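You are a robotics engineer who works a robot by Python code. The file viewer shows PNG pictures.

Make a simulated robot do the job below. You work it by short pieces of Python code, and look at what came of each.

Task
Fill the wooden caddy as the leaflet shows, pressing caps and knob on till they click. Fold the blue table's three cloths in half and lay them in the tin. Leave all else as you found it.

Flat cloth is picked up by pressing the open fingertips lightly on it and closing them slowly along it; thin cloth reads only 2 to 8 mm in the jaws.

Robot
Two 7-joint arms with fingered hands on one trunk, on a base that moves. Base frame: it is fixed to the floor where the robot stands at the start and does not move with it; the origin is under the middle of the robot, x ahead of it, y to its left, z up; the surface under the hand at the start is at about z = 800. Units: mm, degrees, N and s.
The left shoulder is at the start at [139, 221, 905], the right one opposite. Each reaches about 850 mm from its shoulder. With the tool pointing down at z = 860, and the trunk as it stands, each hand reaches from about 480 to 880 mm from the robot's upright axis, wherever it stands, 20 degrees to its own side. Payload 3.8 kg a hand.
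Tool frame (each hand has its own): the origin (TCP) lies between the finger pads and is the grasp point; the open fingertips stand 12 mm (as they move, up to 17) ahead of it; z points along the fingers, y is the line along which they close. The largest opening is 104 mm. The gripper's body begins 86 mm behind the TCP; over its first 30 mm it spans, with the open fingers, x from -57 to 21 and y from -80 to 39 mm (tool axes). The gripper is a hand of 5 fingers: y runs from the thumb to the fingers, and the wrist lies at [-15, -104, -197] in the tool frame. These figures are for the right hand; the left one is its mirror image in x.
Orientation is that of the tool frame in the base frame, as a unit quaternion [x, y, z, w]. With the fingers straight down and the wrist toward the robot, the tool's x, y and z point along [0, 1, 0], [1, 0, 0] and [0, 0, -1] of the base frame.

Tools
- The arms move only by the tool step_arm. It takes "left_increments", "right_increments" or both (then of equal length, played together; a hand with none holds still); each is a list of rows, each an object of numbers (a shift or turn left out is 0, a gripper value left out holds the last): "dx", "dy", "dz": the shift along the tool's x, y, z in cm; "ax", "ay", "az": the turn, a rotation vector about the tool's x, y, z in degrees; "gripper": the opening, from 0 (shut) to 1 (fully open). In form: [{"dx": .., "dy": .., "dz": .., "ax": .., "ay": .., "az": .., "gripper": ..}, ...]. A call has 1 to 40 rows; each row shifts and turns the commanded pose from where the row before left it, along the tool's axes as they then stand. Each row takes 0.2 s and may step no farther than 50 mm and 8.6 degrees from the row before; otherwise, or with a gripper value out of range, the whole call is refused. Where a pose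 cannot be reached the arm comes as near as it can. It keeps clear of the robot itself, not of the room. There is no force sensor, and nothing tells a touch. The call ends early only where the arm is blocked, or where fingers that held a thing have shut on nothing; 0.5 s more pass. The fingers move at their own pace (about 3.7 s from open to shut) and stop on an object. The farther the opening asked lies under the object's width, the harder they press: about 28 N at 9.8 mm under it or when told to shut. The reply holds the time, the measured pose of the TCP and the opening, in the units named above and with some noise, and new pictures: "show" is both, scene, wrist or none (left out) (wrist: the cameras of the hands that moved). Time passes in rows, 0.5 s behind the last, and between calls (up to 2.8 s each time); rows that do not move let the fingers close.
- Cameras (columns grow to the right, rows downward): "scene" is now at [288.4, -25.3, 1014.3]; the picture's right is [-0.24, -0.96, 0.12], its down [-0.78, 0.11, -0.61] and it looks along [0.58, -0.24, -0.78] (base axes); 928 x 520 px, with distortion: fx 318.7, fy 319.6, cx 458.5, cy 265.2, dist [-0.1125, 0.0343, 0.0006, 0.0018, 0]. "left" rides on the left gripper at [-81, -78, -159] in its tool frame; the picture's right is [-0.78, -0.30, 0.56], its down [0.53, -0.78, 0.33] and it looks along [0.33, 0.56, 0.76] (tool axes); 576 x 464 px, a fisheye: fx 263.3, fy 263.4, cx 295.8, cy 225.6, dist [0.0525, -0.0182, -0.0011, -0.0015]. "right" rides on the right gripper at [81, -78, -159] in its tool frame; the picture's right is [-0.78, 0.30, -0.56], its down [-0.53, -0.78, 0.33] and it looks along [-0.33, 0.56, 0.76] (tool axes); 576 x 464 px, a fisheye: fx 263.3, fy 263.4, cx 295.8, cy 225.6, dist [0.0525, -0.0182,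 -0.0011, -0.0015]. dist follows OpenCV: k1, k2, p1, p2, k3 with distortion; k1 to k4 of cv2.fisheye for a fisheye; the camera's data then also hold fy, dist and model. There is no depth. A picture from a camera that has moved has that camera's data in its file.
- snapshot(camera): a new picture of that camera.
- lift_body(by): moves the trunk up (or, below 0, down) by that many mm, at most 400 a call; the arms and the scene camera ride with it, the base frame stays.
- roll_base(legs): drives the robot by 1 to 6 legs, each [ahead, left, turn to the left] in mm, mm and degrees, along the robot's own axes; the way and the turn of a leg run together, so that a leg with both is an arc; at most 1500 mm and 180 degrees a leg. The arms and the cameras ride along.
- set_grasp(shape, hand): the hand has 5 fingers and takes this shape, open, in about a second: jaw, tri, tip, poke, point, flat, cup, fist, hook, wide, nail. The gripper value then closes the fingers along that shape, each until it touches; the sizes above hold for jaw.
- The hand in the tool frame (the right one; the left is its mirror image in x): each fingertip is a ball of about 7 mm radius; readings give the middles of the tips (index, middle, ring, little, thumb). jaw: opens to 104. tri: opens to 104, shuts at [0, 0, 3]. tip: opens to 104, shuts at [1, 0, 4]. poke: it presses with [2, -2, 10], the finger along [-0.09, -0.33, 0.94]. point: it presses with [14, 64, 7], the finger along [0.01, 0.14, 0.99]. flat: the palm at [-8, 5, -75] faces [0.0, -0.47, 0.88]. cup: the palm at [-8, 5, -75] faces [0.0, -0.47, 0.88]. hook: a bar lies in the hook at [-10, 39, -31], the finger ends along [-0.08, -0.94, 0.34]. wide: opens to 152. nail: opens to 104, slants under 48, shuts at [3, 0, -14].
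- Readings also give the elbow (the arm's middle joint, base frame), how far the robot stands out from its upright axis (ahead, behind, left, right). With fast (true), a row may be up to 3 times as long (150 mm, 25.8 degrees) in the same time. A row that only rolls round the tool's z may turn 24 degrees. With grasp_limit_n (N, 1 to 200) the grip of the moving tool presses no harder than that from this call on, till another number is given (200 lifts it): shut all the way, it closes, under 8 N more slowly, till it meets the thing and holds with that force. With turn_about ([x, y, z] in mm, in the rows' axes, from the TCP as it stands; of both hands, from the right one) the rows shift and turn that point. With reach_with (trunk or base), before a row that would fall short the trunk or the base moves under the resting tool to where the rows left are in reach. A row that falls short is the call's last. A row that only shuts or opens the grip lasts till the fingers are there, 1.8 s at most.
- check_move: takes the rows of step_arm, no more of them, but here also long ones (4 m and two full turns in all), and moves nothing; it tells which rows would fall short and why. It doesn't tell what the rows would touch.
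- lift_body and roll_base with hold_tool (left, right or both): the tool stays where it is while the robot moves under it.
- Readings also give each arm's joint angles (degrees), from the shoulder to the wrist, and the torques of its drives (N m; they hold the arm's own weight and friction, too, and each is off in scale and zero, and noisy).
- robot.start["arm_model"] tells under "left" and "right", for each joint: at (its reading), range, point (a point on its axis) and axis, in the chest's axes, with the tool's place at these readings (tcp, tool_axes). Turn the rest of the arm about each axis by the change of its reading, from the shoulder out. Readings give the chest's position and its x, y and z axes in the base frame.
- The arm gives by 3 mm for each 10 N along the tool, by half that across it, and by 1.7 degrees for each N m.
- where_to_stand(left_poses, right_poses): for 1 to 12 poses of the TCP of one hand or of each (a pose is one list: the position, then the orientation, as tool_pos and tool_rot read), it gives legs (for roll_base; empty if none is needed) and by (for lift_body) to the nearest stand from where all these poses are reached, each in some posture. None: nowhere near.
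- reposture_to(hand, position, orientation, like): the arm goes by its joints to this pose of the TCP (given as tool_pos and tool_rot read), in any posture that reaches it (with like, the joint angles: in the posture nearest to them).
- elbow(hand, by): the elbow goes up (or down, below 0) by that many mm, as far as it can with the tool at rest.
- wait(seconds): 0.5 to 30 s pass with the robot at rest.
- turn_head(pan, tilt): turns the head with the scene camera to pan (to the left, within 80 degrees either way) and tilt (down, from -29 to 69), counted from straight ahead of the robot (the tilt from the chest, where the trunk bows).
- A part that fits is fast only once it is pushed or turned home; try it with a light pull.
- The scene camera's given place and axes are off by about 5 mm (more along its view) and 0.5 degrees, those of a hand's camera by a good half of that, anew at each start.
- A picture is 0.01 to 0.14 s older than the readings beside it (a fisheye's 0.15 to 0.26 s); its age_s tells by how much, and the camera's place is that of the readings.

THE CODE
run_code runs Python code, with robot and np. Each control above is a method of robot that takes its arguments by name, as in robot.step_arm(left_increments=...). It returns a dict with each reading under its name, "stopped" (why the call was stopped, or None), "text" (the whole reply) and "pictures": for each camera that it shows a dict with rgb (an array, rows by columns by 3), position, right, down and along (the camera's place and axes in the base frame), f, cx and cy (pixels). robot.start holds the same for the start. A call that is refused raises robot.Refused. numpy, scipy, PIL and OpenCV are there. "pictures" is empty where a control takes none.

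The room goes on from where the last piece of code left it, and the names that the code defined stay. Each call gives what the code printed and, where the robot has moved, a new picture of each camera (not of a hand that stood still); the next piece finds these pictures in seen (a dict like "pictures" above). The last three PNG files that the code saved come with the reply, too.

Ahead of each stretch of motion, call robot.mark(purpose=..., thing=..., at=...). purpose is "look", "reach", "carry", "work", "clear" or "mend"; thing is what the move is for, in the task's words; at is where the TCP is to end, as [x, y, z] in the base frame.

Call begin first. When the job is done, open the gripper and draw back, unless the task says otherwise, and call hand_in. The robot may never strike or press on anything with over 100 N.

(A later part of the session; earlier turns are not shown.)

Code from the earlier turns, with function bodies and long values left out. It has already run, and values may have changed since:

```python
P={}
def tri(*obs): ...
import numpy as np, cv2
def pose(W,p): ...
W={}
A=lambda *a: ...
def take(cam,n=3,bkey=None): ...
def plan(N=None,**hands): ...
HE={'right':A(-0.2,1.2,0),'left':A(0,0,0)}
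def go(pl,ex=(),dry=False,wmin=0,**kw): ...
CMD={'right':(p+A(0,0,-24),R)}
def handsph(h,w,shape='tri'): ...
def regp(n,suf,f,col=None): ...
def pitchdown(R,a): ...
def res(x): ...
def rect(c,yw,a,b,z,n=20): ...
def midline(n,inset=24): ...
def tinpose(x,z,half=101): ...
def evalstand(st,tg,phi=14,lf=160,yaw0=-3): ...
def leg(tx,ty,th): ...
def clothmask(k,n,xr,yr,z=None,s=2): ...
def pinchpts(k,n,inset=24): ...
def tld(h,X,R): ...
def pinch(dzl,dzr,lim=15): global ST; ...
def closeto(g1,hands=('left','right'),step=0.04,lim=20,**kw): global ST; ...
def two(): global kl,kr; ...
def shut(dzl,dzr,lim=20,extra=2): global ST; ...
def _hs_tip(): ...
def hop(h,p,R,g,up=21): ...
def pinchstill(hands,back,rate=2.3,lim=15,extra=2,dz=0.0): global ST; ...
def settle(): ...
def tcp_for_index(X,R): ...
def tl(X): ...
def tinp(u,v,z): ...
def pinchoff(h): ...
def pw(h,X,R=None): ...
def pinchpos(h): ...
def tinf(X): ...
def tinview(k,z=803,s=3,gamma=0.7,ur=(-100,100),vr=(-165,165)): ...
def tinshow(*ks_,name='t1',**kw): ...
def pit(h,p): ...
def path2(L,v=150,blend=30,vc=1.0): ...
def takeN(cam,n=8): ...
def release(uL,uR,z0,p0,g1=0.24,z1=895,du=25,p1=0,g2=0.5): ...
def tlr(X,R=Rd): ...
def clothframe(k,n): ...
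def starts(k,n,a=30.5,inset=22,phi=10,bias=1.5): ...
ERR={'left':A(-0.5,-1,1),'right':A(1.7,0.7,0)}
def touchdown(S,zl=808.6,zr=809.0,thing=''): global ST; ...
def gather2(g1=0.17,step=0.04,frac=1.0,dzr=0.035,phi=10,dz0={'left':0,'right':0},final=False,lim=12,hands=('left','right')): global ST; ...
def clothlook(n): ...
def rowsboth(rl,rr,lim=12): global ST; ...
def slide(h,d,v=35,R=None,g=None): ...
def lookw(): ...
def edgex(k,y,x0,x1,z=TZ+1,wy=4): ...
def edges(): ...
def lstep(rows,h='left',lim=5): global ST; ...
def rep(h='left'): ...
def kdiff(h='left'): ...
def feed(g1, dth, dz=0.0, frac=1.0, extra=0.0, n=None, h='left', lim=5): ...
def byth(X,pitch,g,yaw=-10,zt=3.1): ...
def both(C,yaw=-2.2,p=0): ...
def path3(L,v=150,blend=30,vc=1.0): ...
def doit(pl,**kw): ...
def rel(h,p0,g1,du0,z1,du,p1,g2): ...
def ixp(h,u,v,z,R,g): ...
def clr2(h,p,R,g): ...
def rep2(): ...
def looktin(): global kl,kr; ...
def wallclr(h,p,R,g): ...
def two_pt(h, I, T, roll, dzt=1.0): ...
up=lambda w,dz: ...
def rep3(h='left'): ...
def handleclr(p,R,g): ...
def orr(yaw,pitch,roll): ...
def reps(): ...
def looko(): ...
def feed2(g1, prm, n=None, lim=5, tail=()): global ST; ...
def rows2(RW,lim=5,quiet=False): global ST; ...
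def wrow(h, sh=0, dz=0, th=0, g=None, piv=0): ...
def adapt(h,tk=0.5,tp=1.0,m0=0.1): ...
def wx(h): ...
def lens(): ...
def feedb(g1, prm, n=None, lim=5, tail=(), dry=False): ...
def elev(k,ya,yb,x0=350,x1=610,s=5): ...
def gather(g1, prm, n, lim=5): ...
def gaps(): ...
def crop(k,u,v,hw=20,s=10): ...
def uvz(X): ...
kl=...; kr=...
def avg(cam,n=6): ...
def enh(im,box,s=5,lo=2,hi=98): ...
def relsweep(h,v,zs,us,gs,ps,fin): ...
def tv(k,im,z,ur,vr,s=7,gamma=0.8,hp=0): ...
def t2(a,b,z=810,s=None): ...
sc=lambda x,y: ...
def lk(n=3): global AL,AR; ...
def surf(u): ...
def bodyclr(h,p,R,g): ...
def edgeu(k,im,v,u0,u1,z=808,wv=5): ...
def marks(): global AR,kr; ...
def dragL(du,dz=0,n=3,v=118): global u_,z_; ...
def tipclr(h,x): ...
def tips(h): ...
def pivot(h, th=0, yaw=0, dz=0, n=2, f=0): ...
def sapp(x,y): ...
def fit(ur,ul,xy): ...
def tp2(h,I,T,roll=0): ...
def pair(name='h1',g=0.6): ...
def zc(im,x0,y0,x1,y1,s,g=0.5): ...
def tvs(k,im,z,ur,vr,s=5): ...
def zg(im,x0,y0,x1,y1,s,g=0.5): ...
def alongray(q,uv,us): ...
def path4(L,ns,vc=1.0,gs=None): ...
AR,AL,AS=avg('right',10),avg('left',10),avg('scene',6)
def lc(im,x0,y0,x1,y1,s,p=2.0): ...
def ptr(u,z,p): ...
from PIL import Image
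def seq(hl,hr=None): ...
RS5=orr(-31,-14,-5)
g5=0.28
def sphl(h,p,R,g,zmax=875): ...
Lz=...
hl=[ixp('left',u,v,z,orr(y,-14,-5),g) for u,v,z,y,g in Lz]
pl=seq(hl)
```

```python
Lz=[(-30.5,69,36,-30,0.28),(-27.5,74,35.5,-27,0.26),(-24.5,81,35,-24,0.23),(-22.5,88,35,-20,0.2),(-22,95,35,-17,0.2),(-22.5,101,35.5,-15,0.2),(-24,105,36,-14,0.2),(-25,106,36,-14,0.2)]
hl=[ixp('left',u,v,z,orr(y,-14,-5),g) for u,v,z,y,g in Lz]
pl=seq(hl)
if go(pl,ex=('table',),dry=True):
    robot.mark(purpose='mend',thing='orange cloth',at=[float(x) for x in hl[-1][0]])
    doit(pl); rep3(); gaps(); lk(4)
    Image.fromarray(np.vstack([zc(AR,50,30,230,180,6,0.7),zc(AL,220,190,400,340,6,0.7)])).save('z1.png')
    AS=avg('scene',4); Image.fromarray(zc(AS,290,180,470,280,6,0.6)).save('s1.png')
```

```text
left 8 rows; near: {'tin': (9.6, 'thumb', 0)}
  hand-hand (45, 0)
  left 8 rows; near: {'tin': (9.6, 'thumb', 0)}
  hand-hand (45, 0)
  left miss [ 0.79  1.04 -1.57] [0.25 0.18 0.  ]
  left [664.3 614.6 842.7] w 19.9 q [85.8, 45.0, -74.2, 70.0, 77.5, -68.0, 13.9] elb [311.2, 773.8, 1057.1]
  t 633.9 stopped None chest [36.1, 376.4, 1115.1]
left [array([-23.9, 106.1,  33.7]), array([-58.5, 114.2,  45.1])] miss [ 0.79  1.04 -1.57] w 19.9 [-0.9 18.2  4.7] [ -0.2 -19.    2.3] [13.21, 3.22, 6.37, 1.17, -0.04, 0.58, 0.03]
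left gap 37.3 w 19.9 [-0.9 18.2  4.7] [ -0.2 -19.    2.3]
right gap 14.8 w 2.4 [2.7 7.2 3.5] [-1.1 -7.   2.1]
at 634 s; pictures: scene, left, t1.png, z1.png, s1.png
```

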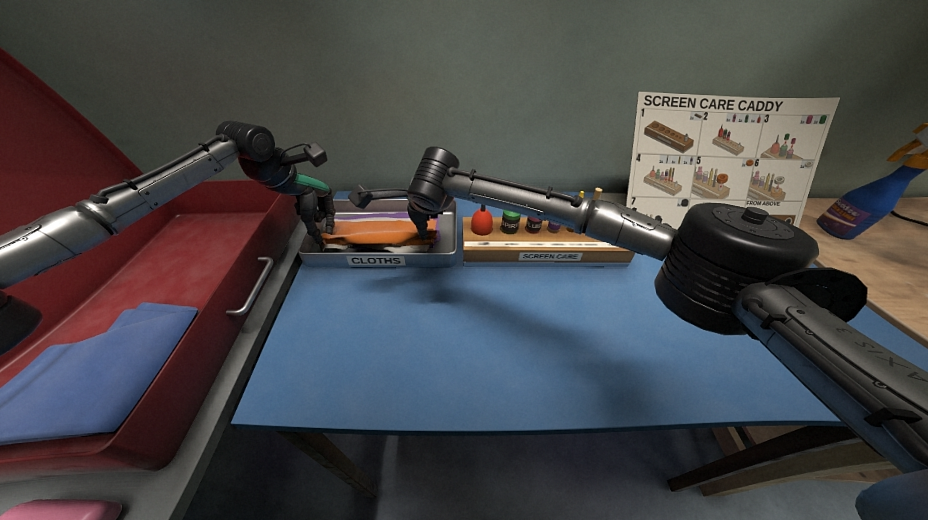

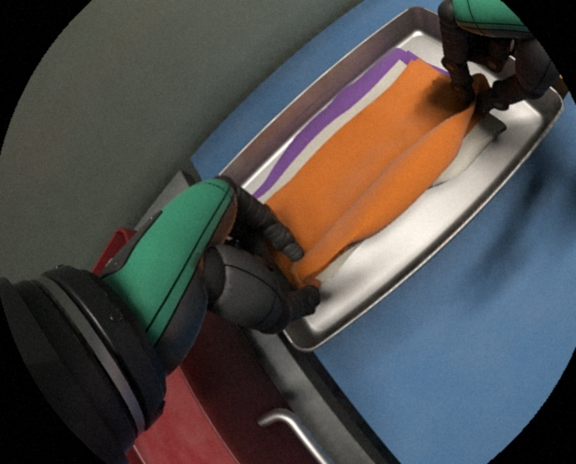

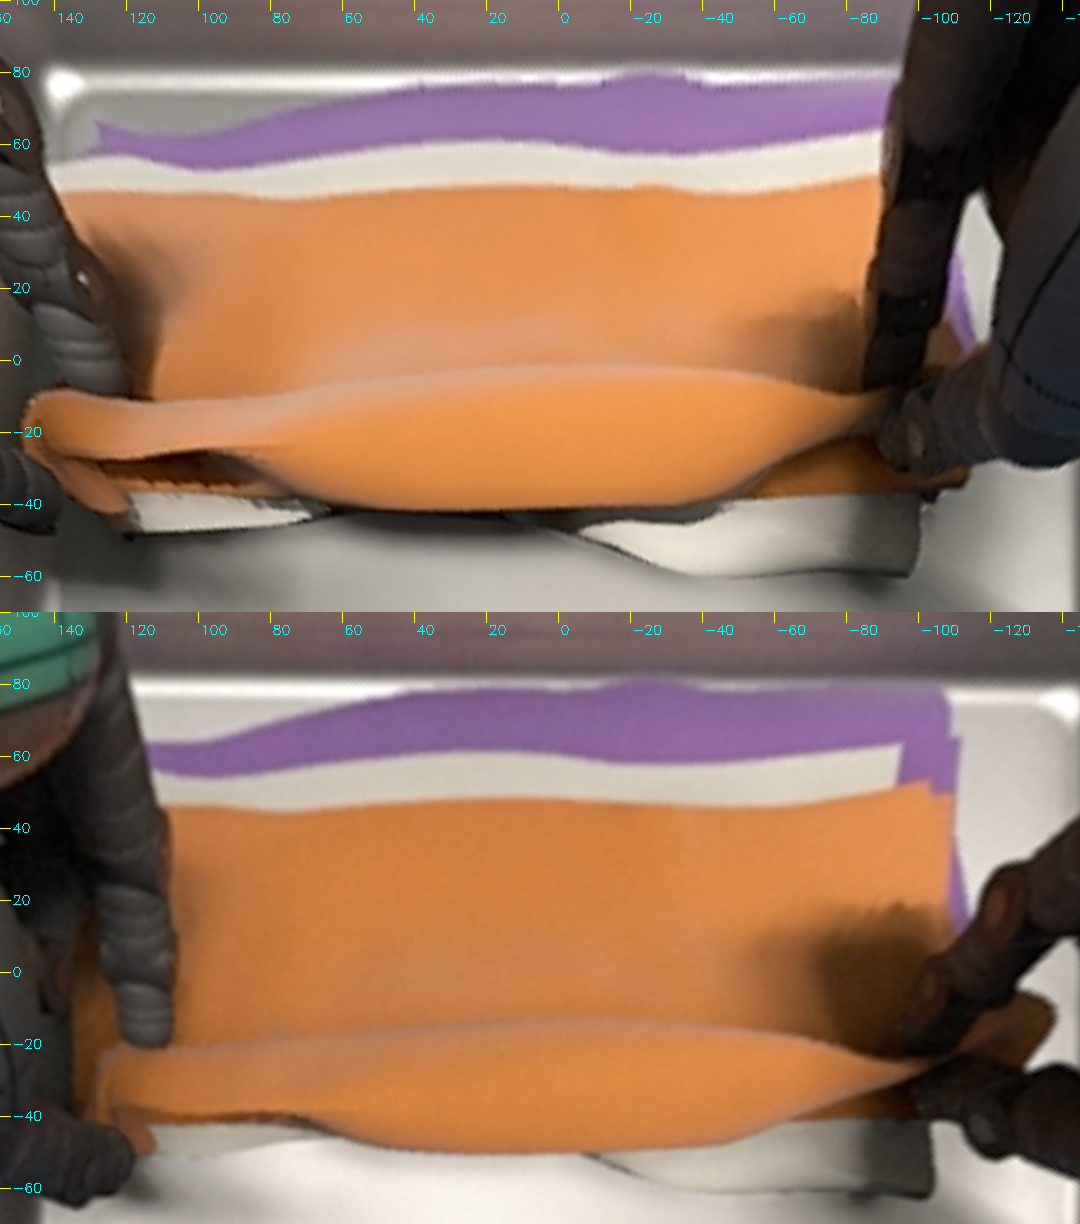

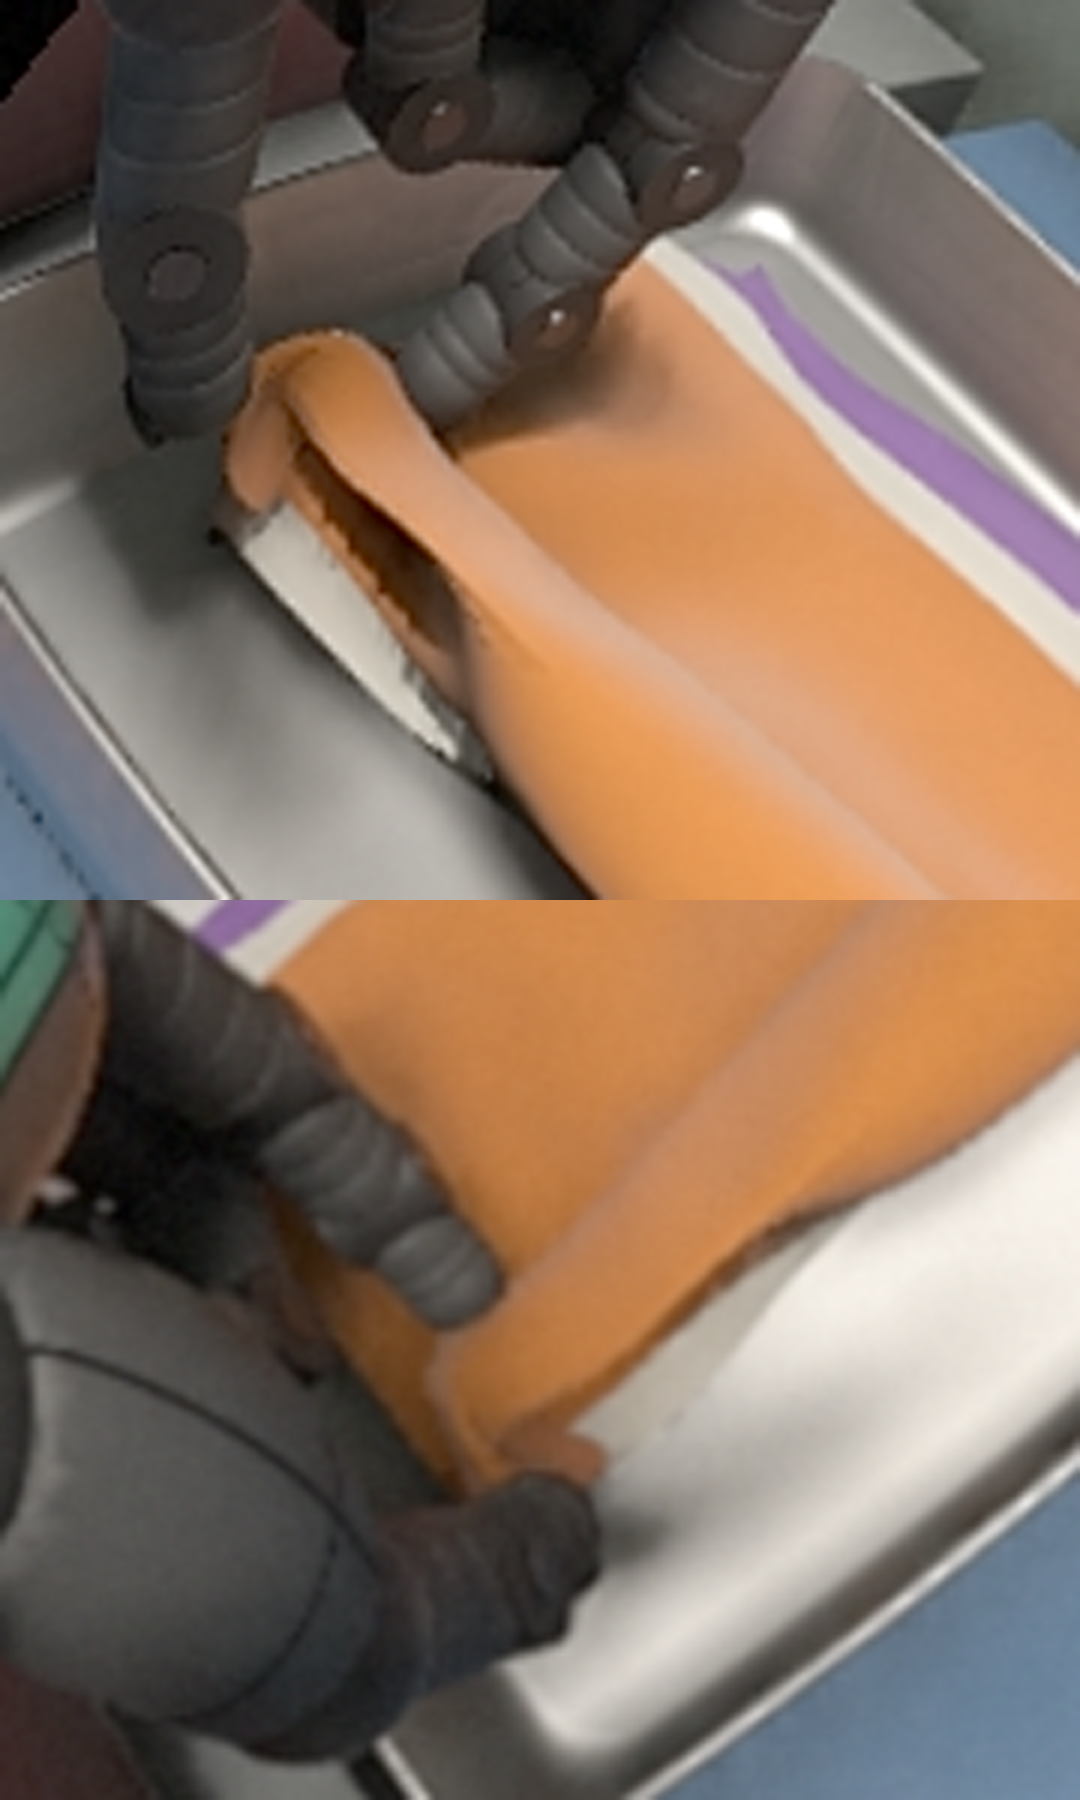

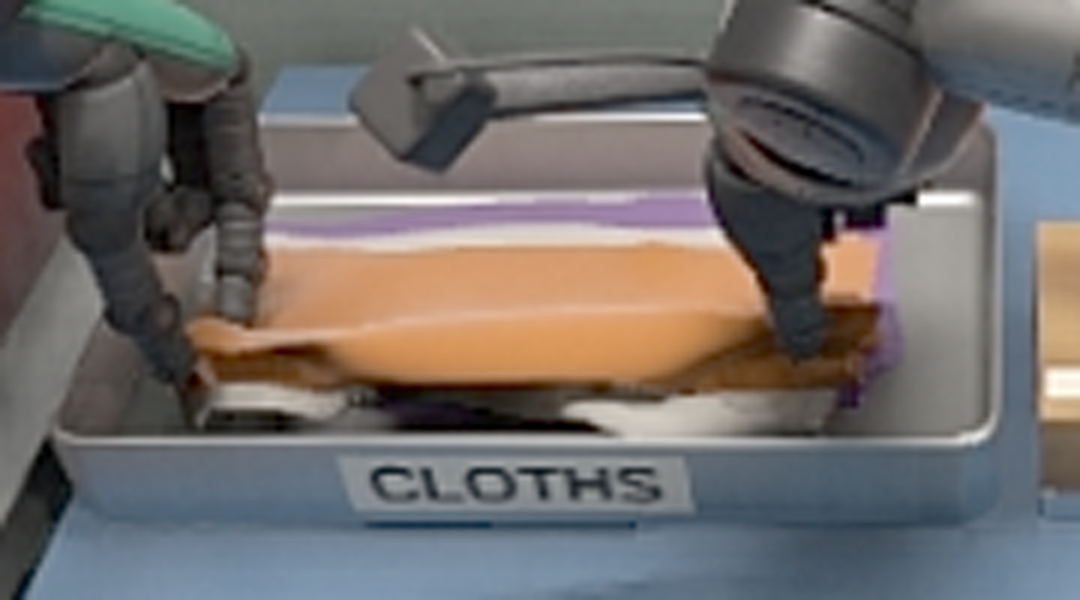

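```python
robot.mark(purpose='clear',thing='orange cloth',at=[float(x) for x in tld('right',tinp(-40,-160,975),orr(0,12,0))])
Rr=[(-32,833,4.5,0.0),(-34,832,4,0.0),(-34,832,4,0.16),(-34,832,4,0.16),(-34,833,4,0.16),(-34,836,4,0.16)]
hr=[(ptr(u,z,p)[0],ptr(u,z,p)[1],g) for u,z,p,g in Rr]
Lz=[(-25,36),(-25,36),(-24.5,36.5),(-24,38),(-22,42),(-19,48)]
hl=[ixp('left',u,106,z,orr(-14,-14,-5),0.2) for u,z in Lz]
print([wallclr('right',*q) for q in hr])
ps_l=list(hl); ps_r=list(hr)
pl2=plan(left=dict(wps=[ixp('left',-16,106,85,orr(-13,-8,-3),0.22),(tld('left',tinp(-45,125,965),orr(-8,12,0)),orr(-8,12,0),0.4)],start=hl[-1][:2],v=90),
         right=dict(wps=[(ptr(-34,890,6)[0],ptr(-34,890,6)[1],0.2),(tld('right',tinp(-40,-160,975),orr(0,12,0)),orr(0,12,0),0.4)],start=hr[-1][:2],v=90))
ps_l+= [(p,R,max(g,0.2)) for p,R,g in pl2['left'][1]]; ps_r+=[(p,R,max(g,0.16)) for p,R,g in pl2['right'][1]]
pl=seq(ps_l,ps_r); print(len(ps_l))
for p,R,g in ps_r: print(uvz(p+ERR['right']+R@A(*HE['right'])),round(g,2))
print(go(pl,ex=('table',),dry=True))
```

```text
[{}, {}, {'front': (16.8, 'thumb')}, {'front': (16.8, 'thumb')}, {'front': (17.4, 'thumb')}, {'front': (19.1, 'thumb')}]
18
[-32.1 -84.8 835.8] 0.0
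[-34.1 -84.8 834.8] 0.0
[-34.1 -84.8 834.8] 0.16
[-34.1 -84.8 834.8] 0.16
[-34.1 -84.8 835.8] 0.16
[-34.1 -84.8 838.8] 0.16
[-34.1 -84.8 842. ] 0.16
[-34.1 -84.8 851.5] 0.16
[-34.2 -84.8 866.7] 0.16
[-34.3 -86.8 882.3] 0.16
[-34.8 -92.7 897.6] 0.21
[ -35.6 -102.8  912.4] 0.25
[ -36.5 -114.8  925.6] 0.28
[ -37.4 -126.9  938.8] 0.31
[ -38.4 -139.   952. ] 0.34
[ -39.3 -150.4  964.5] 0.37
[ -39.8 -157.6  972.4] 0.39
[ -40. -160.  975.] 0.4
  left 18 rows; near: {'tin': (15.1, 'thumb', 0)}
  right 18 rows; near: {'tin': (8.5, 'thumb', 2)}
  hand-hand (60, 10)
True
at 634 s; pictures: scene
```

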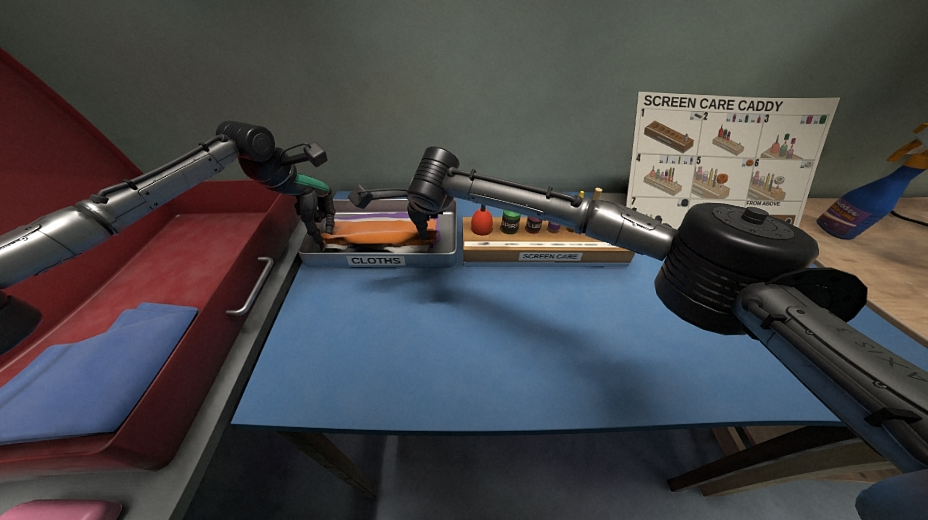

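```python
plA=seq(ps_l[:10],ps_r[:10])
doit(plA); gaps(); lk(4)
AS=avg('scene',4); Image.fromarray(zc(AS,290,180,470,280,6,0.6)).save('s1.png')
Image.fromarray(np.vstack([zc(AR,40,60,360,400,3,0.7),zc(AL,220,40,540,380,3,0.7)])).save('z1.png')
```

```text
left 10 rows; near: {'tin': (15.1, 'thumb', 0)}
  right 10 rows; near: {'tin': (8.5, 'thumb', 2)}
  hand-hand (60, 9)
  left miss [ 0.69  0.18 -1.54] [ 0.02 -0.06  0.03]
  right miss [ 0.57 -0.77 -0.2 ] [-0.35 -0.04  0.14]
  left [670.4 614.  884.5] w 19.9 q [89.9, 48.5, -75.1, 76.1, 76.4, -66.9, 17.5] elb [304.0, 786.8, 1072.8]
  right [658.5 411.7 882.7] w 18.9 q [93.6, 12.8, -86.2, 76.3, 46.7, -66.1, 58.1] elb [355.1, 106.8, 1071.3]
  t 637.1 stopped None chest [36.8, 376.5, 1113.4]
left gap 37.3 w 19.9 [-0.9 18.2  4.7] [ -0.2 -19.    2.3]
right gap 33.6 w 18.9 [ 0.1 17.1  3.8] [  0.4 -16.5   2.8]
at 637 s; pictures: scene, right, left, t1.png, s1.png
```

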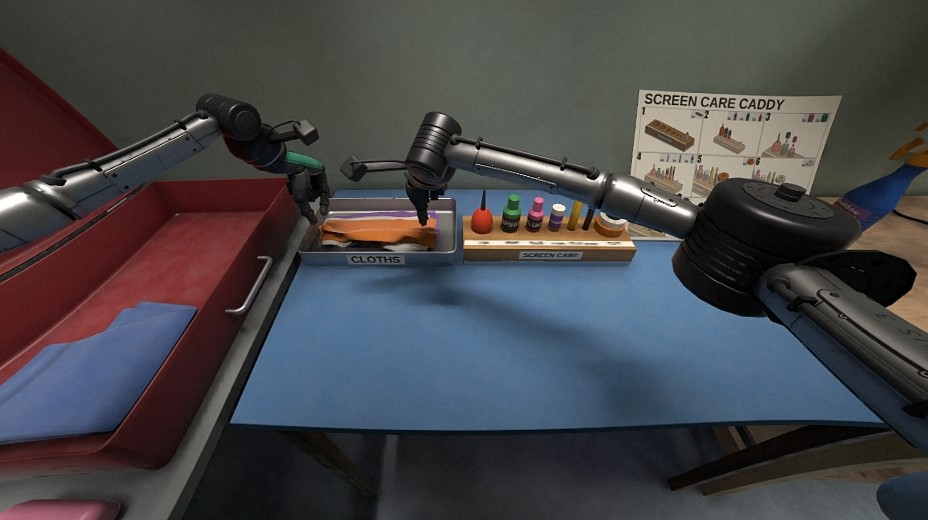

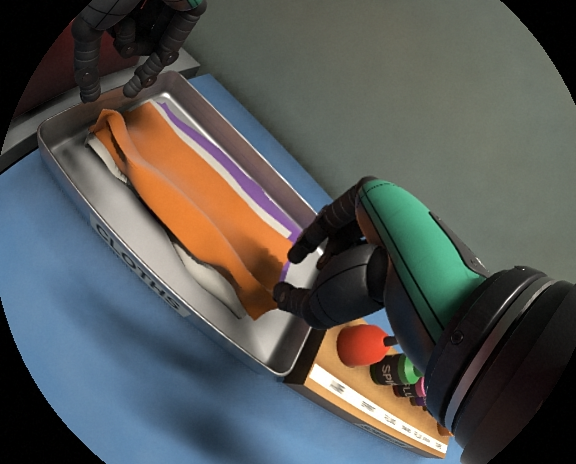

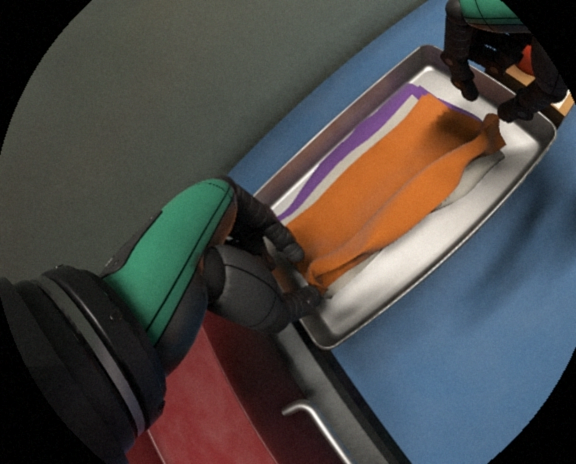

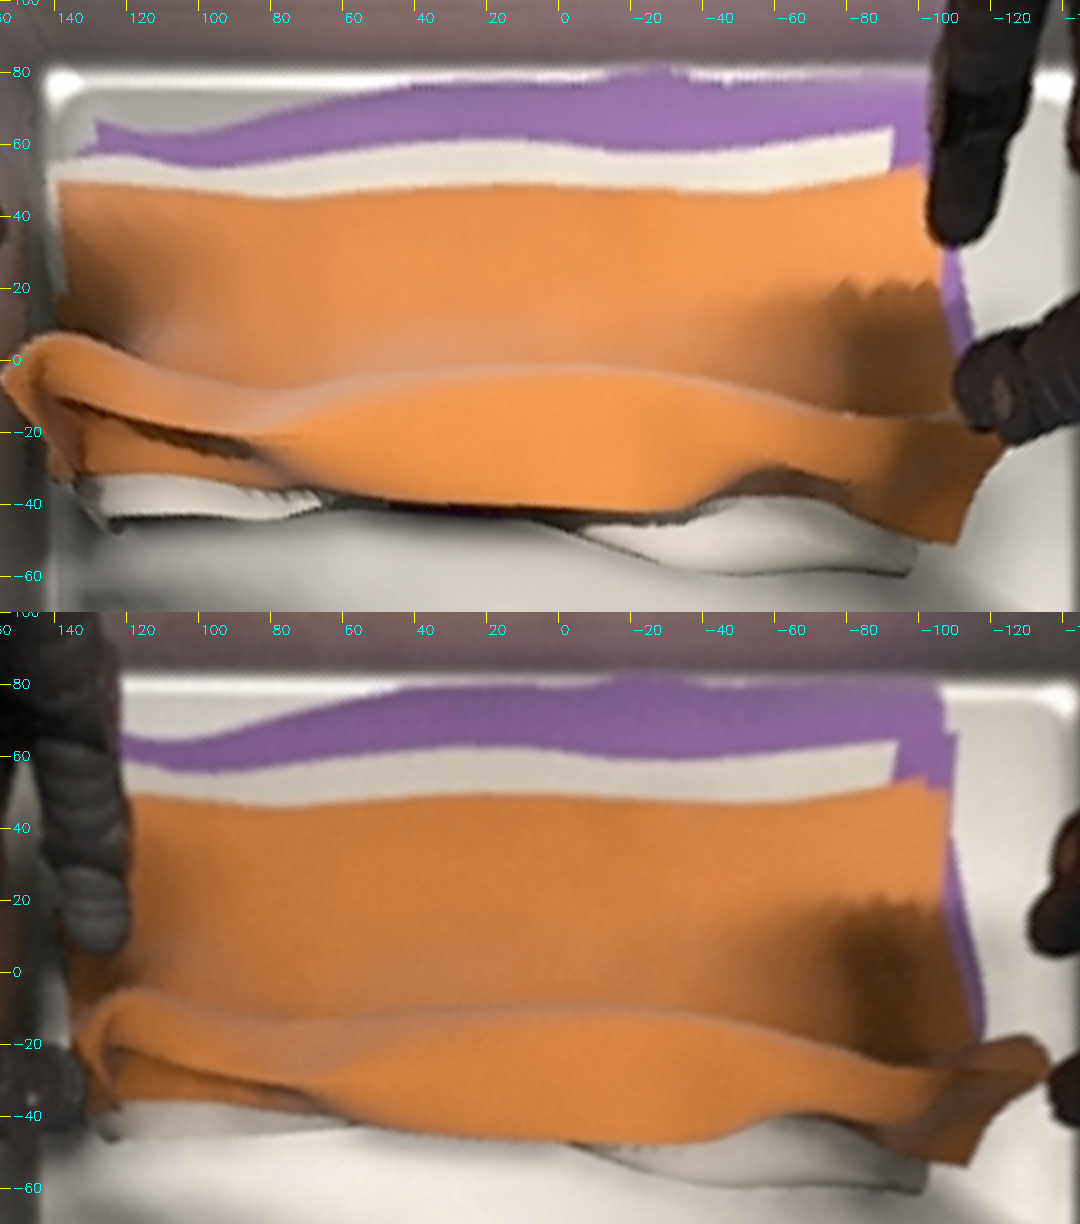

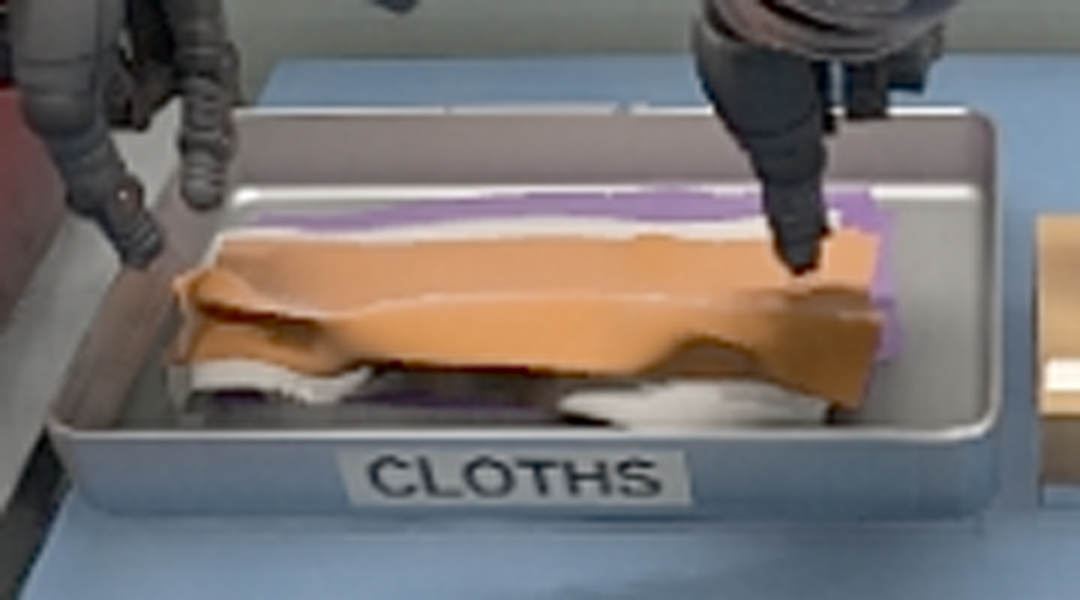

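```python
AR=avg('right',8); AL=avg('left',8); AS=avg('scene',8)
Image.fromarray(np.vstack([zc(AR,70,85,190,205,8,0.7),zc(AL,280,220,400,320,8,0.7)])).save('z1.png')
Image.fromarray(np.vstack([zc(AS,305,205,385,260,12,0.6),zc(AS,380,205,460,260,12,0.6)])).save('s1.png')
Image.fromarray(np.vstack([zc(AR,190,220,310,330,8,0.7),zc(AL,400,75,520,195,8,0.7)])).save('z2.png')
for k in (kr,kl): print(uvz(pose(W,P[k])['position']))
```

```text
[-146.7  -24.5 1032.6]
[ -99.4   52.6 1059.1]
at 637 s; pictures: z1.png, s1.png, z2.png
```

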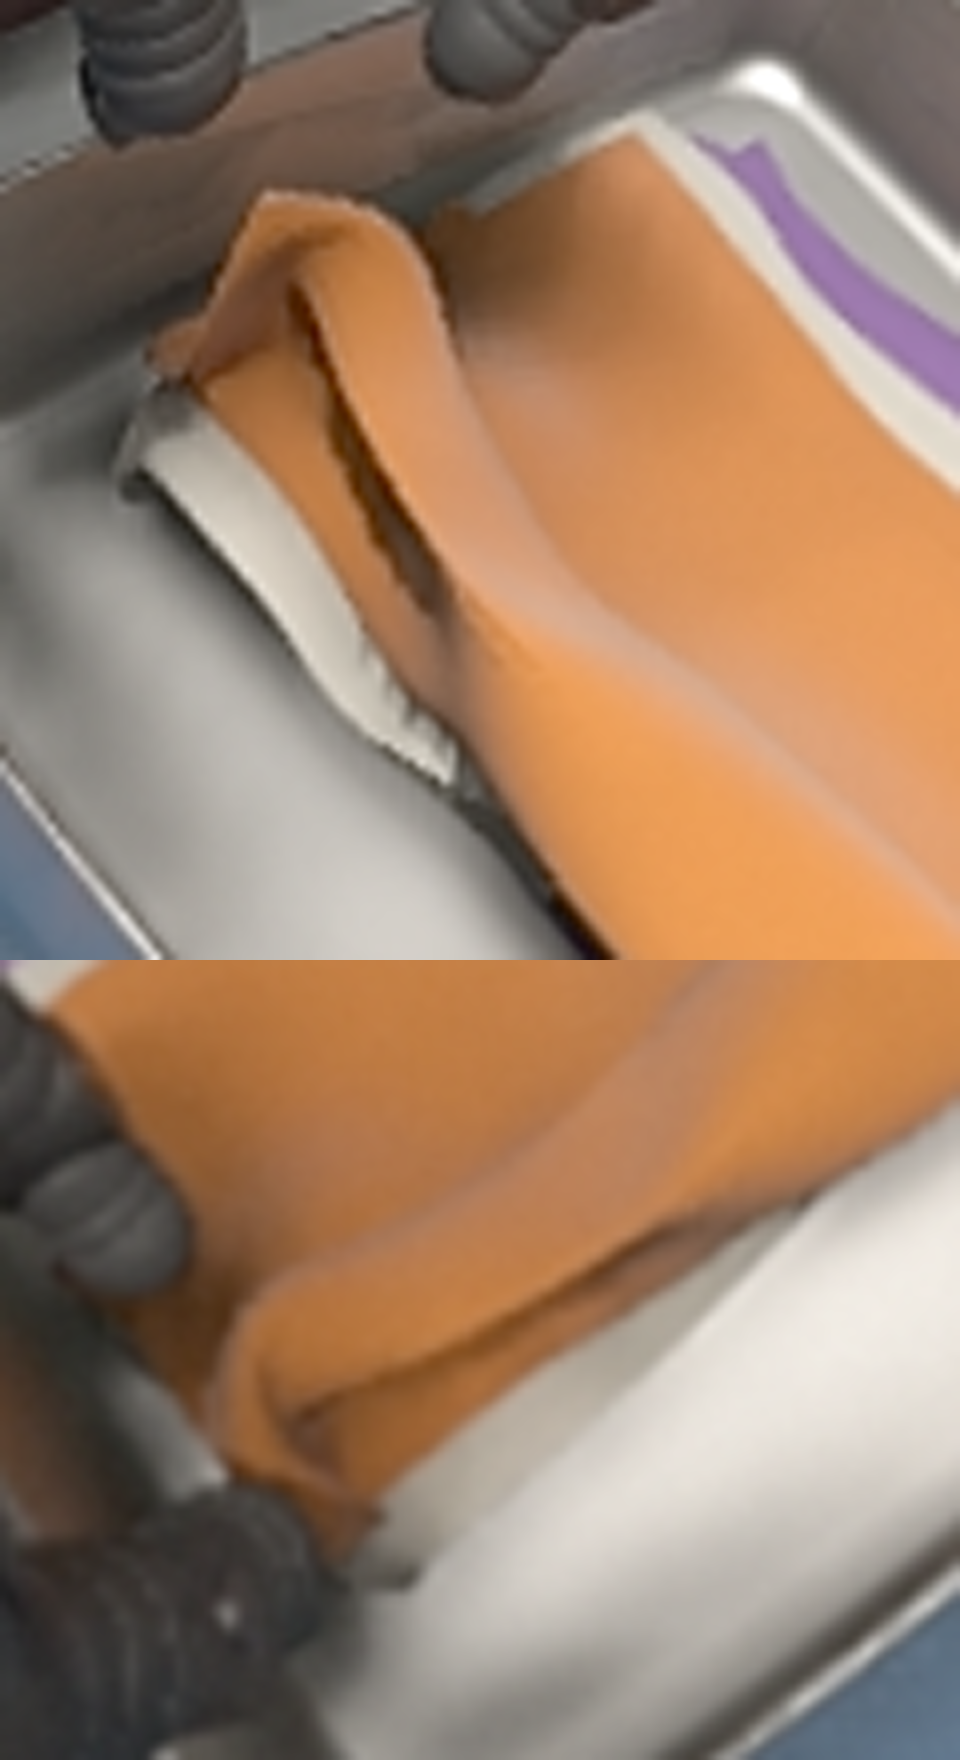

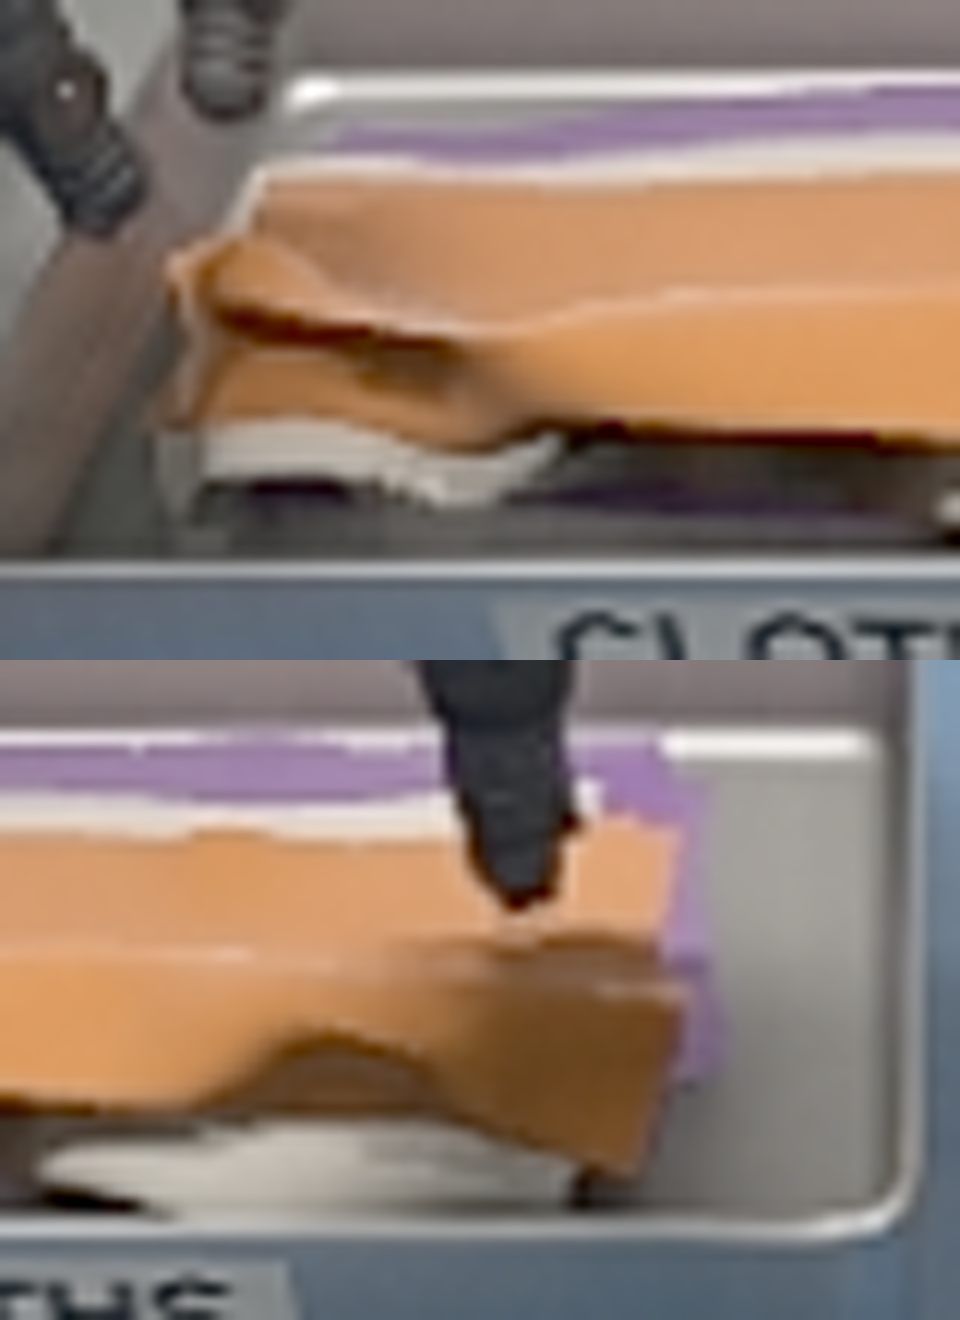

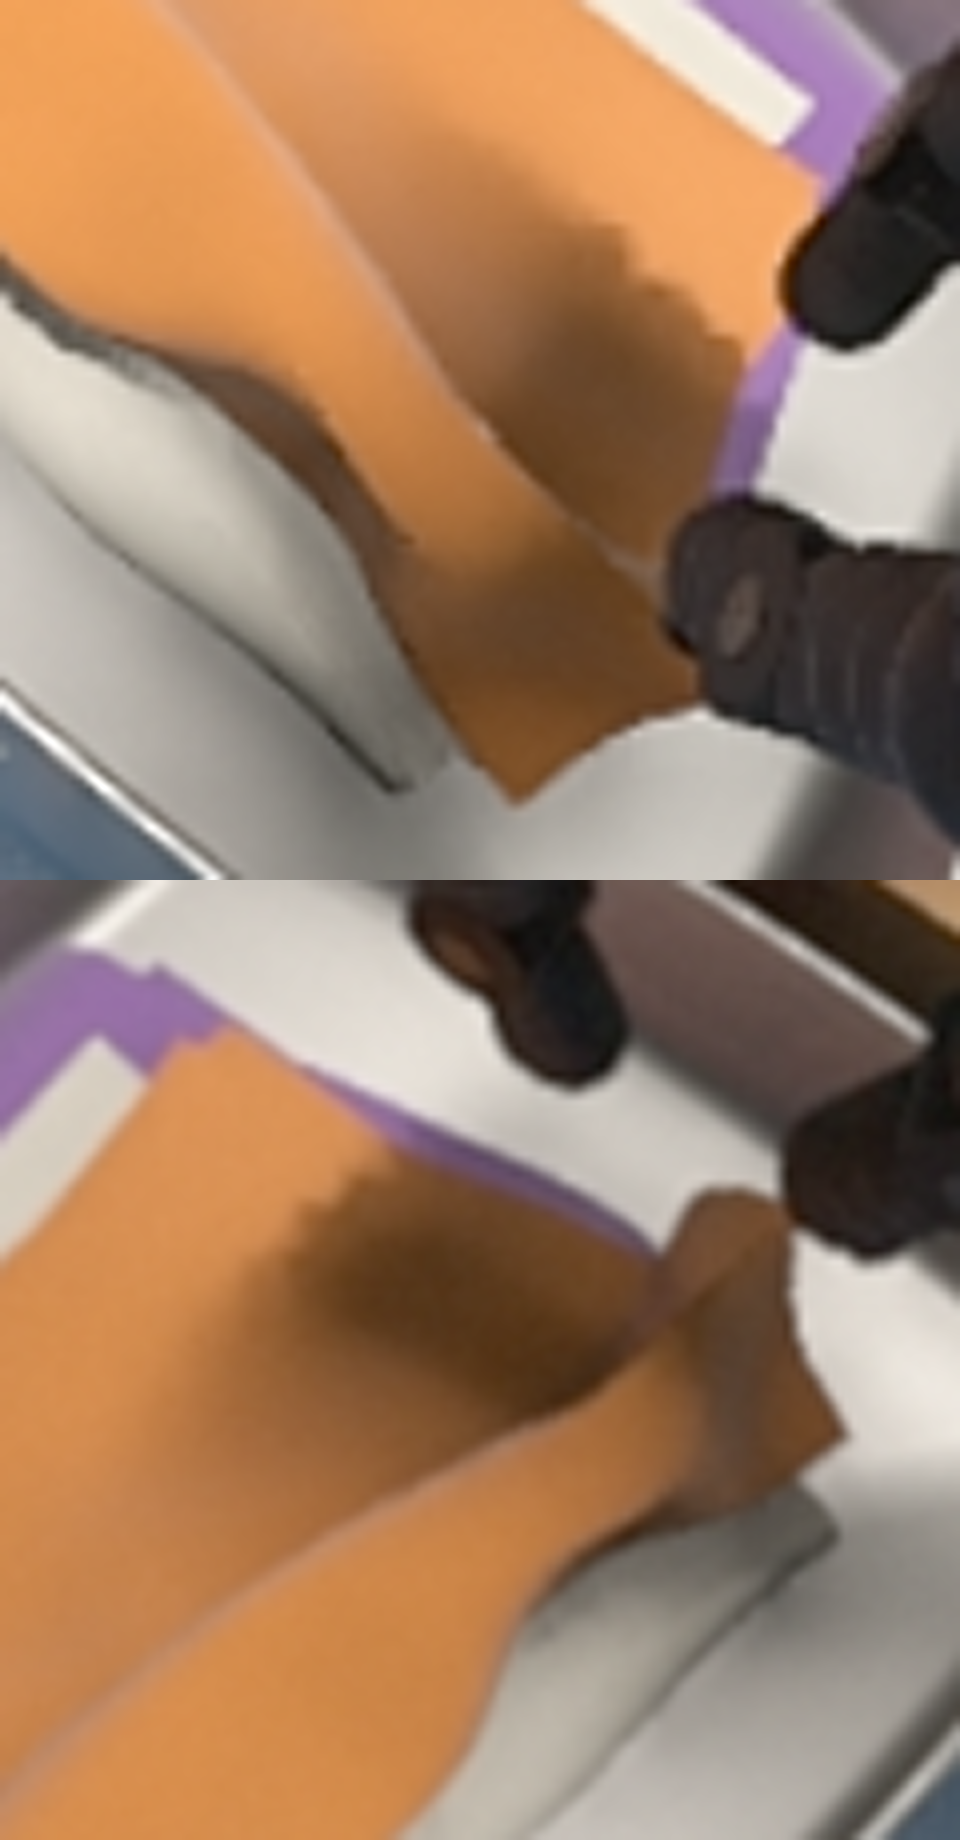

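```python
Image.fromarray(np.vstack([tv(k,im,810,(-30,70),(-120,155),4,hp=20) for k,im in((kr,AR),(kl,AL))])).save('t2.png')
qR=pose(W,P[kr]); qL=pose(W,P[kl]); ks=take('scene'); qS=pose(W,P[ks])
def T3(name,*obs):
    X,res=tri(*[(q,np.array(uv,float)) for q,uv in obs]); print(name,uvz(X),res)
zr=lambda x,y:(70+(x+.5)/8-.5,85+(y+.5)/8-.5); zl=lambda x,y:(280+(x+.5)/8-.5,220+(y-960+.5)/8-.5); zs=lambda x,y:(305+(x+.5)/12-.5,205+(y+.5)/12-.5)
T3('left crest end',(qR,zr(265,192)),(qL,zl(212,1410)),(qS,zs(168,265)))
T3('left crest end RS',(qR,zr(265,192)),(qS,zs(168,265)))
T3('left nose end',(qR,zr(150,360)),(qL,zl(340,1560)),(qS,zs(160,425)))
T3('groove end',(qR,zr(295,285)),(qL,zl(295,1430)),(qS,zs(210,310)))
T3('top left corner',(qR,zr(635,130)),(qS,zs(265,183)))
zr2=lambda x,y:(190+(x+.5)/8-.5,220+(y+.5)/8-.5); zl2=lambda x,y:(400+(x+.5)/8-.5,75+(y-880+.5)/8-.5); zs2=lambda x,y:(380+(x+.5)/12-.5,205+(y-660+.5)/12-.5)
T3('right nose end',(qR,zr2(518,803)),(qL,zl2(848,1437)),(qS,zs2(632,1180)))
T3('right crest end',(qL,zl2(770,1195)),(qS,zs2(688,988)))
Image.fromarray(zc(AR,110,95,160,135,20,0.5)).save('z1.png')
```

```text
left crest end [-29.9 119.9 851.3] [[2.7, -0.3], [0.3, 2.9], [0.1, -0.0]]
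left crest end RS [-34.8 117.4 855.4] [[0.0, 0.2], [-0.1, -0.1]]
left nose end [-44.2 123.5 828.9] [[0.1, 0.0], [-0.1, 0.2], [0.1, -0.0]]
groove end [-32.3 114.1 843.3] [[-0.8, -0.5], [0.0, -0.8], [0.1, 0.1]]
top left corner [ 51.6 140.4 806. ] [[0.0, 0.0], [-0.0, -0.0]]
right nose end [ -55.8 -106.5  817.9] [[-0.4, 0.5], [-0.3, -0.0], [0.1, -0.2]]
right crest end [ -33.3 -114.9  838.5] [[-0.0, -0.8], [-0.2, 0.3]]
at 637 s; pictures: t2.png, z1.png
```

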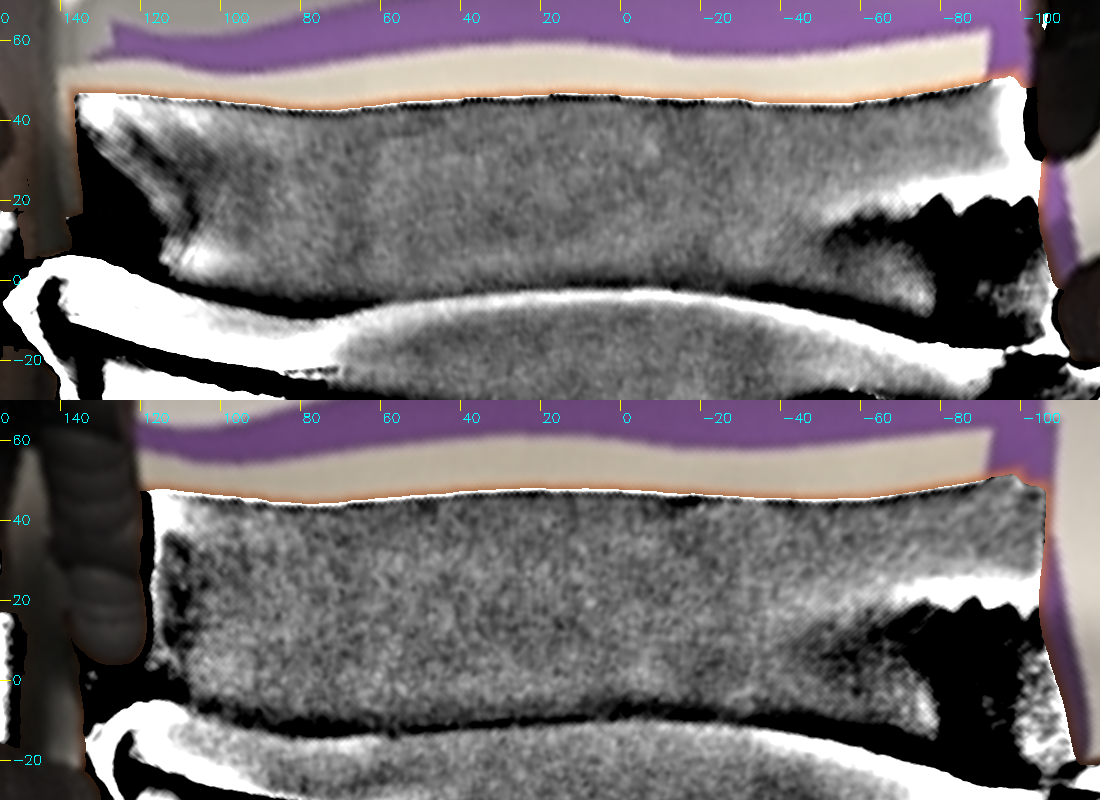

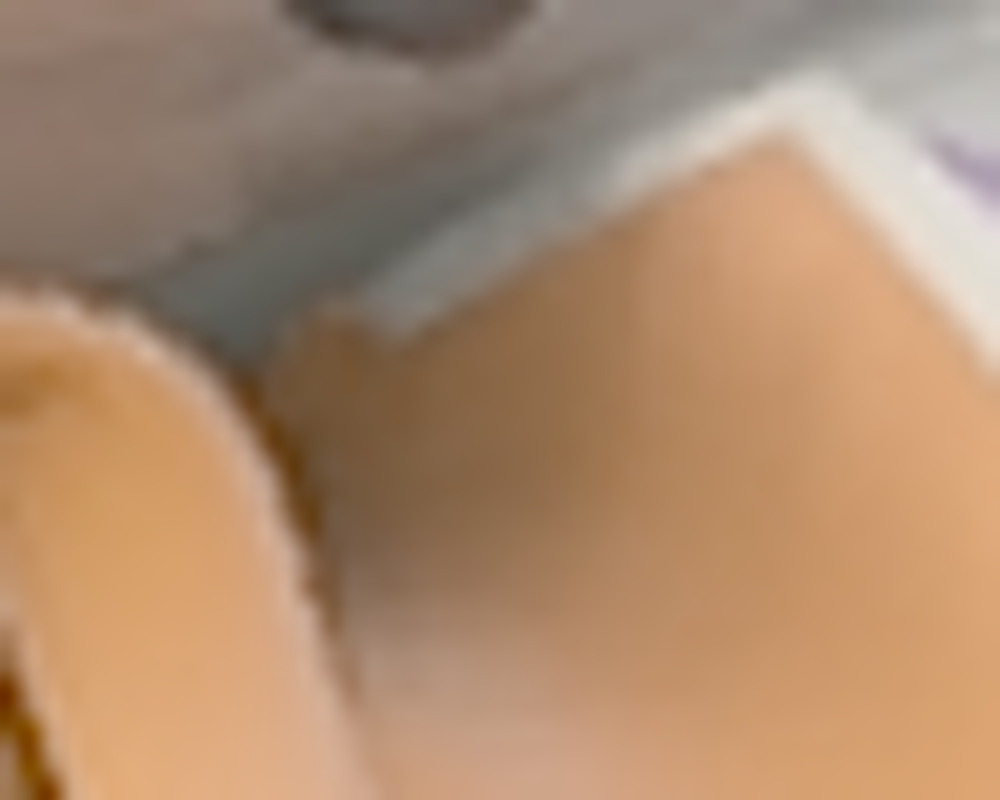

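```python
keys=[k for k in P if k[0] in 'RL' and k[1:].isdigit() and int(k[1:])>=368]
print(keys)
from PIL import ImageDraw
def tile(k,ur=(-60,100),vr=(20,160),s=2.2):
    o=tv(k,P[k]['rgb'].astype(np.float32),808,ur,vr,s); cv2.putText(o,k,(o.shape[1]-60,o.shape[0]-8),0,0.55,(255,0,0),2); return o
Rk=[k for k in keys if k[0]=='R']
ts=[tile(k) for k in Rk]
while len(ts)%5: ts.append(np.zeros_like(ts[0]))
Image.fromarray(np.vstack([np.hstack(ts[i:i+5]) for i in range(0,len(ts),5)])).save('h1.png')
```

```text
['R369', 'L370', 'R372', 'L373', 'R374', 'L375', 'R376', 'L377', 'R378', 'L379', 'R381', 'L382', 'R383', 'L384', 'R385', 'L386', 'R387', 'L388', 'R390', 'L391', 'R392', 'L393', 'R394', 'L395', 'R396', 'L397', 'R398', 'L399', 'R401', 'L402', 'R403', 'L404', 'R405', 'L406', 'R407', 'L408', 'R409', 'L410', 'R411', 'L412', 'R413', 'L414']
at 637 s; pictures: h1.png
```

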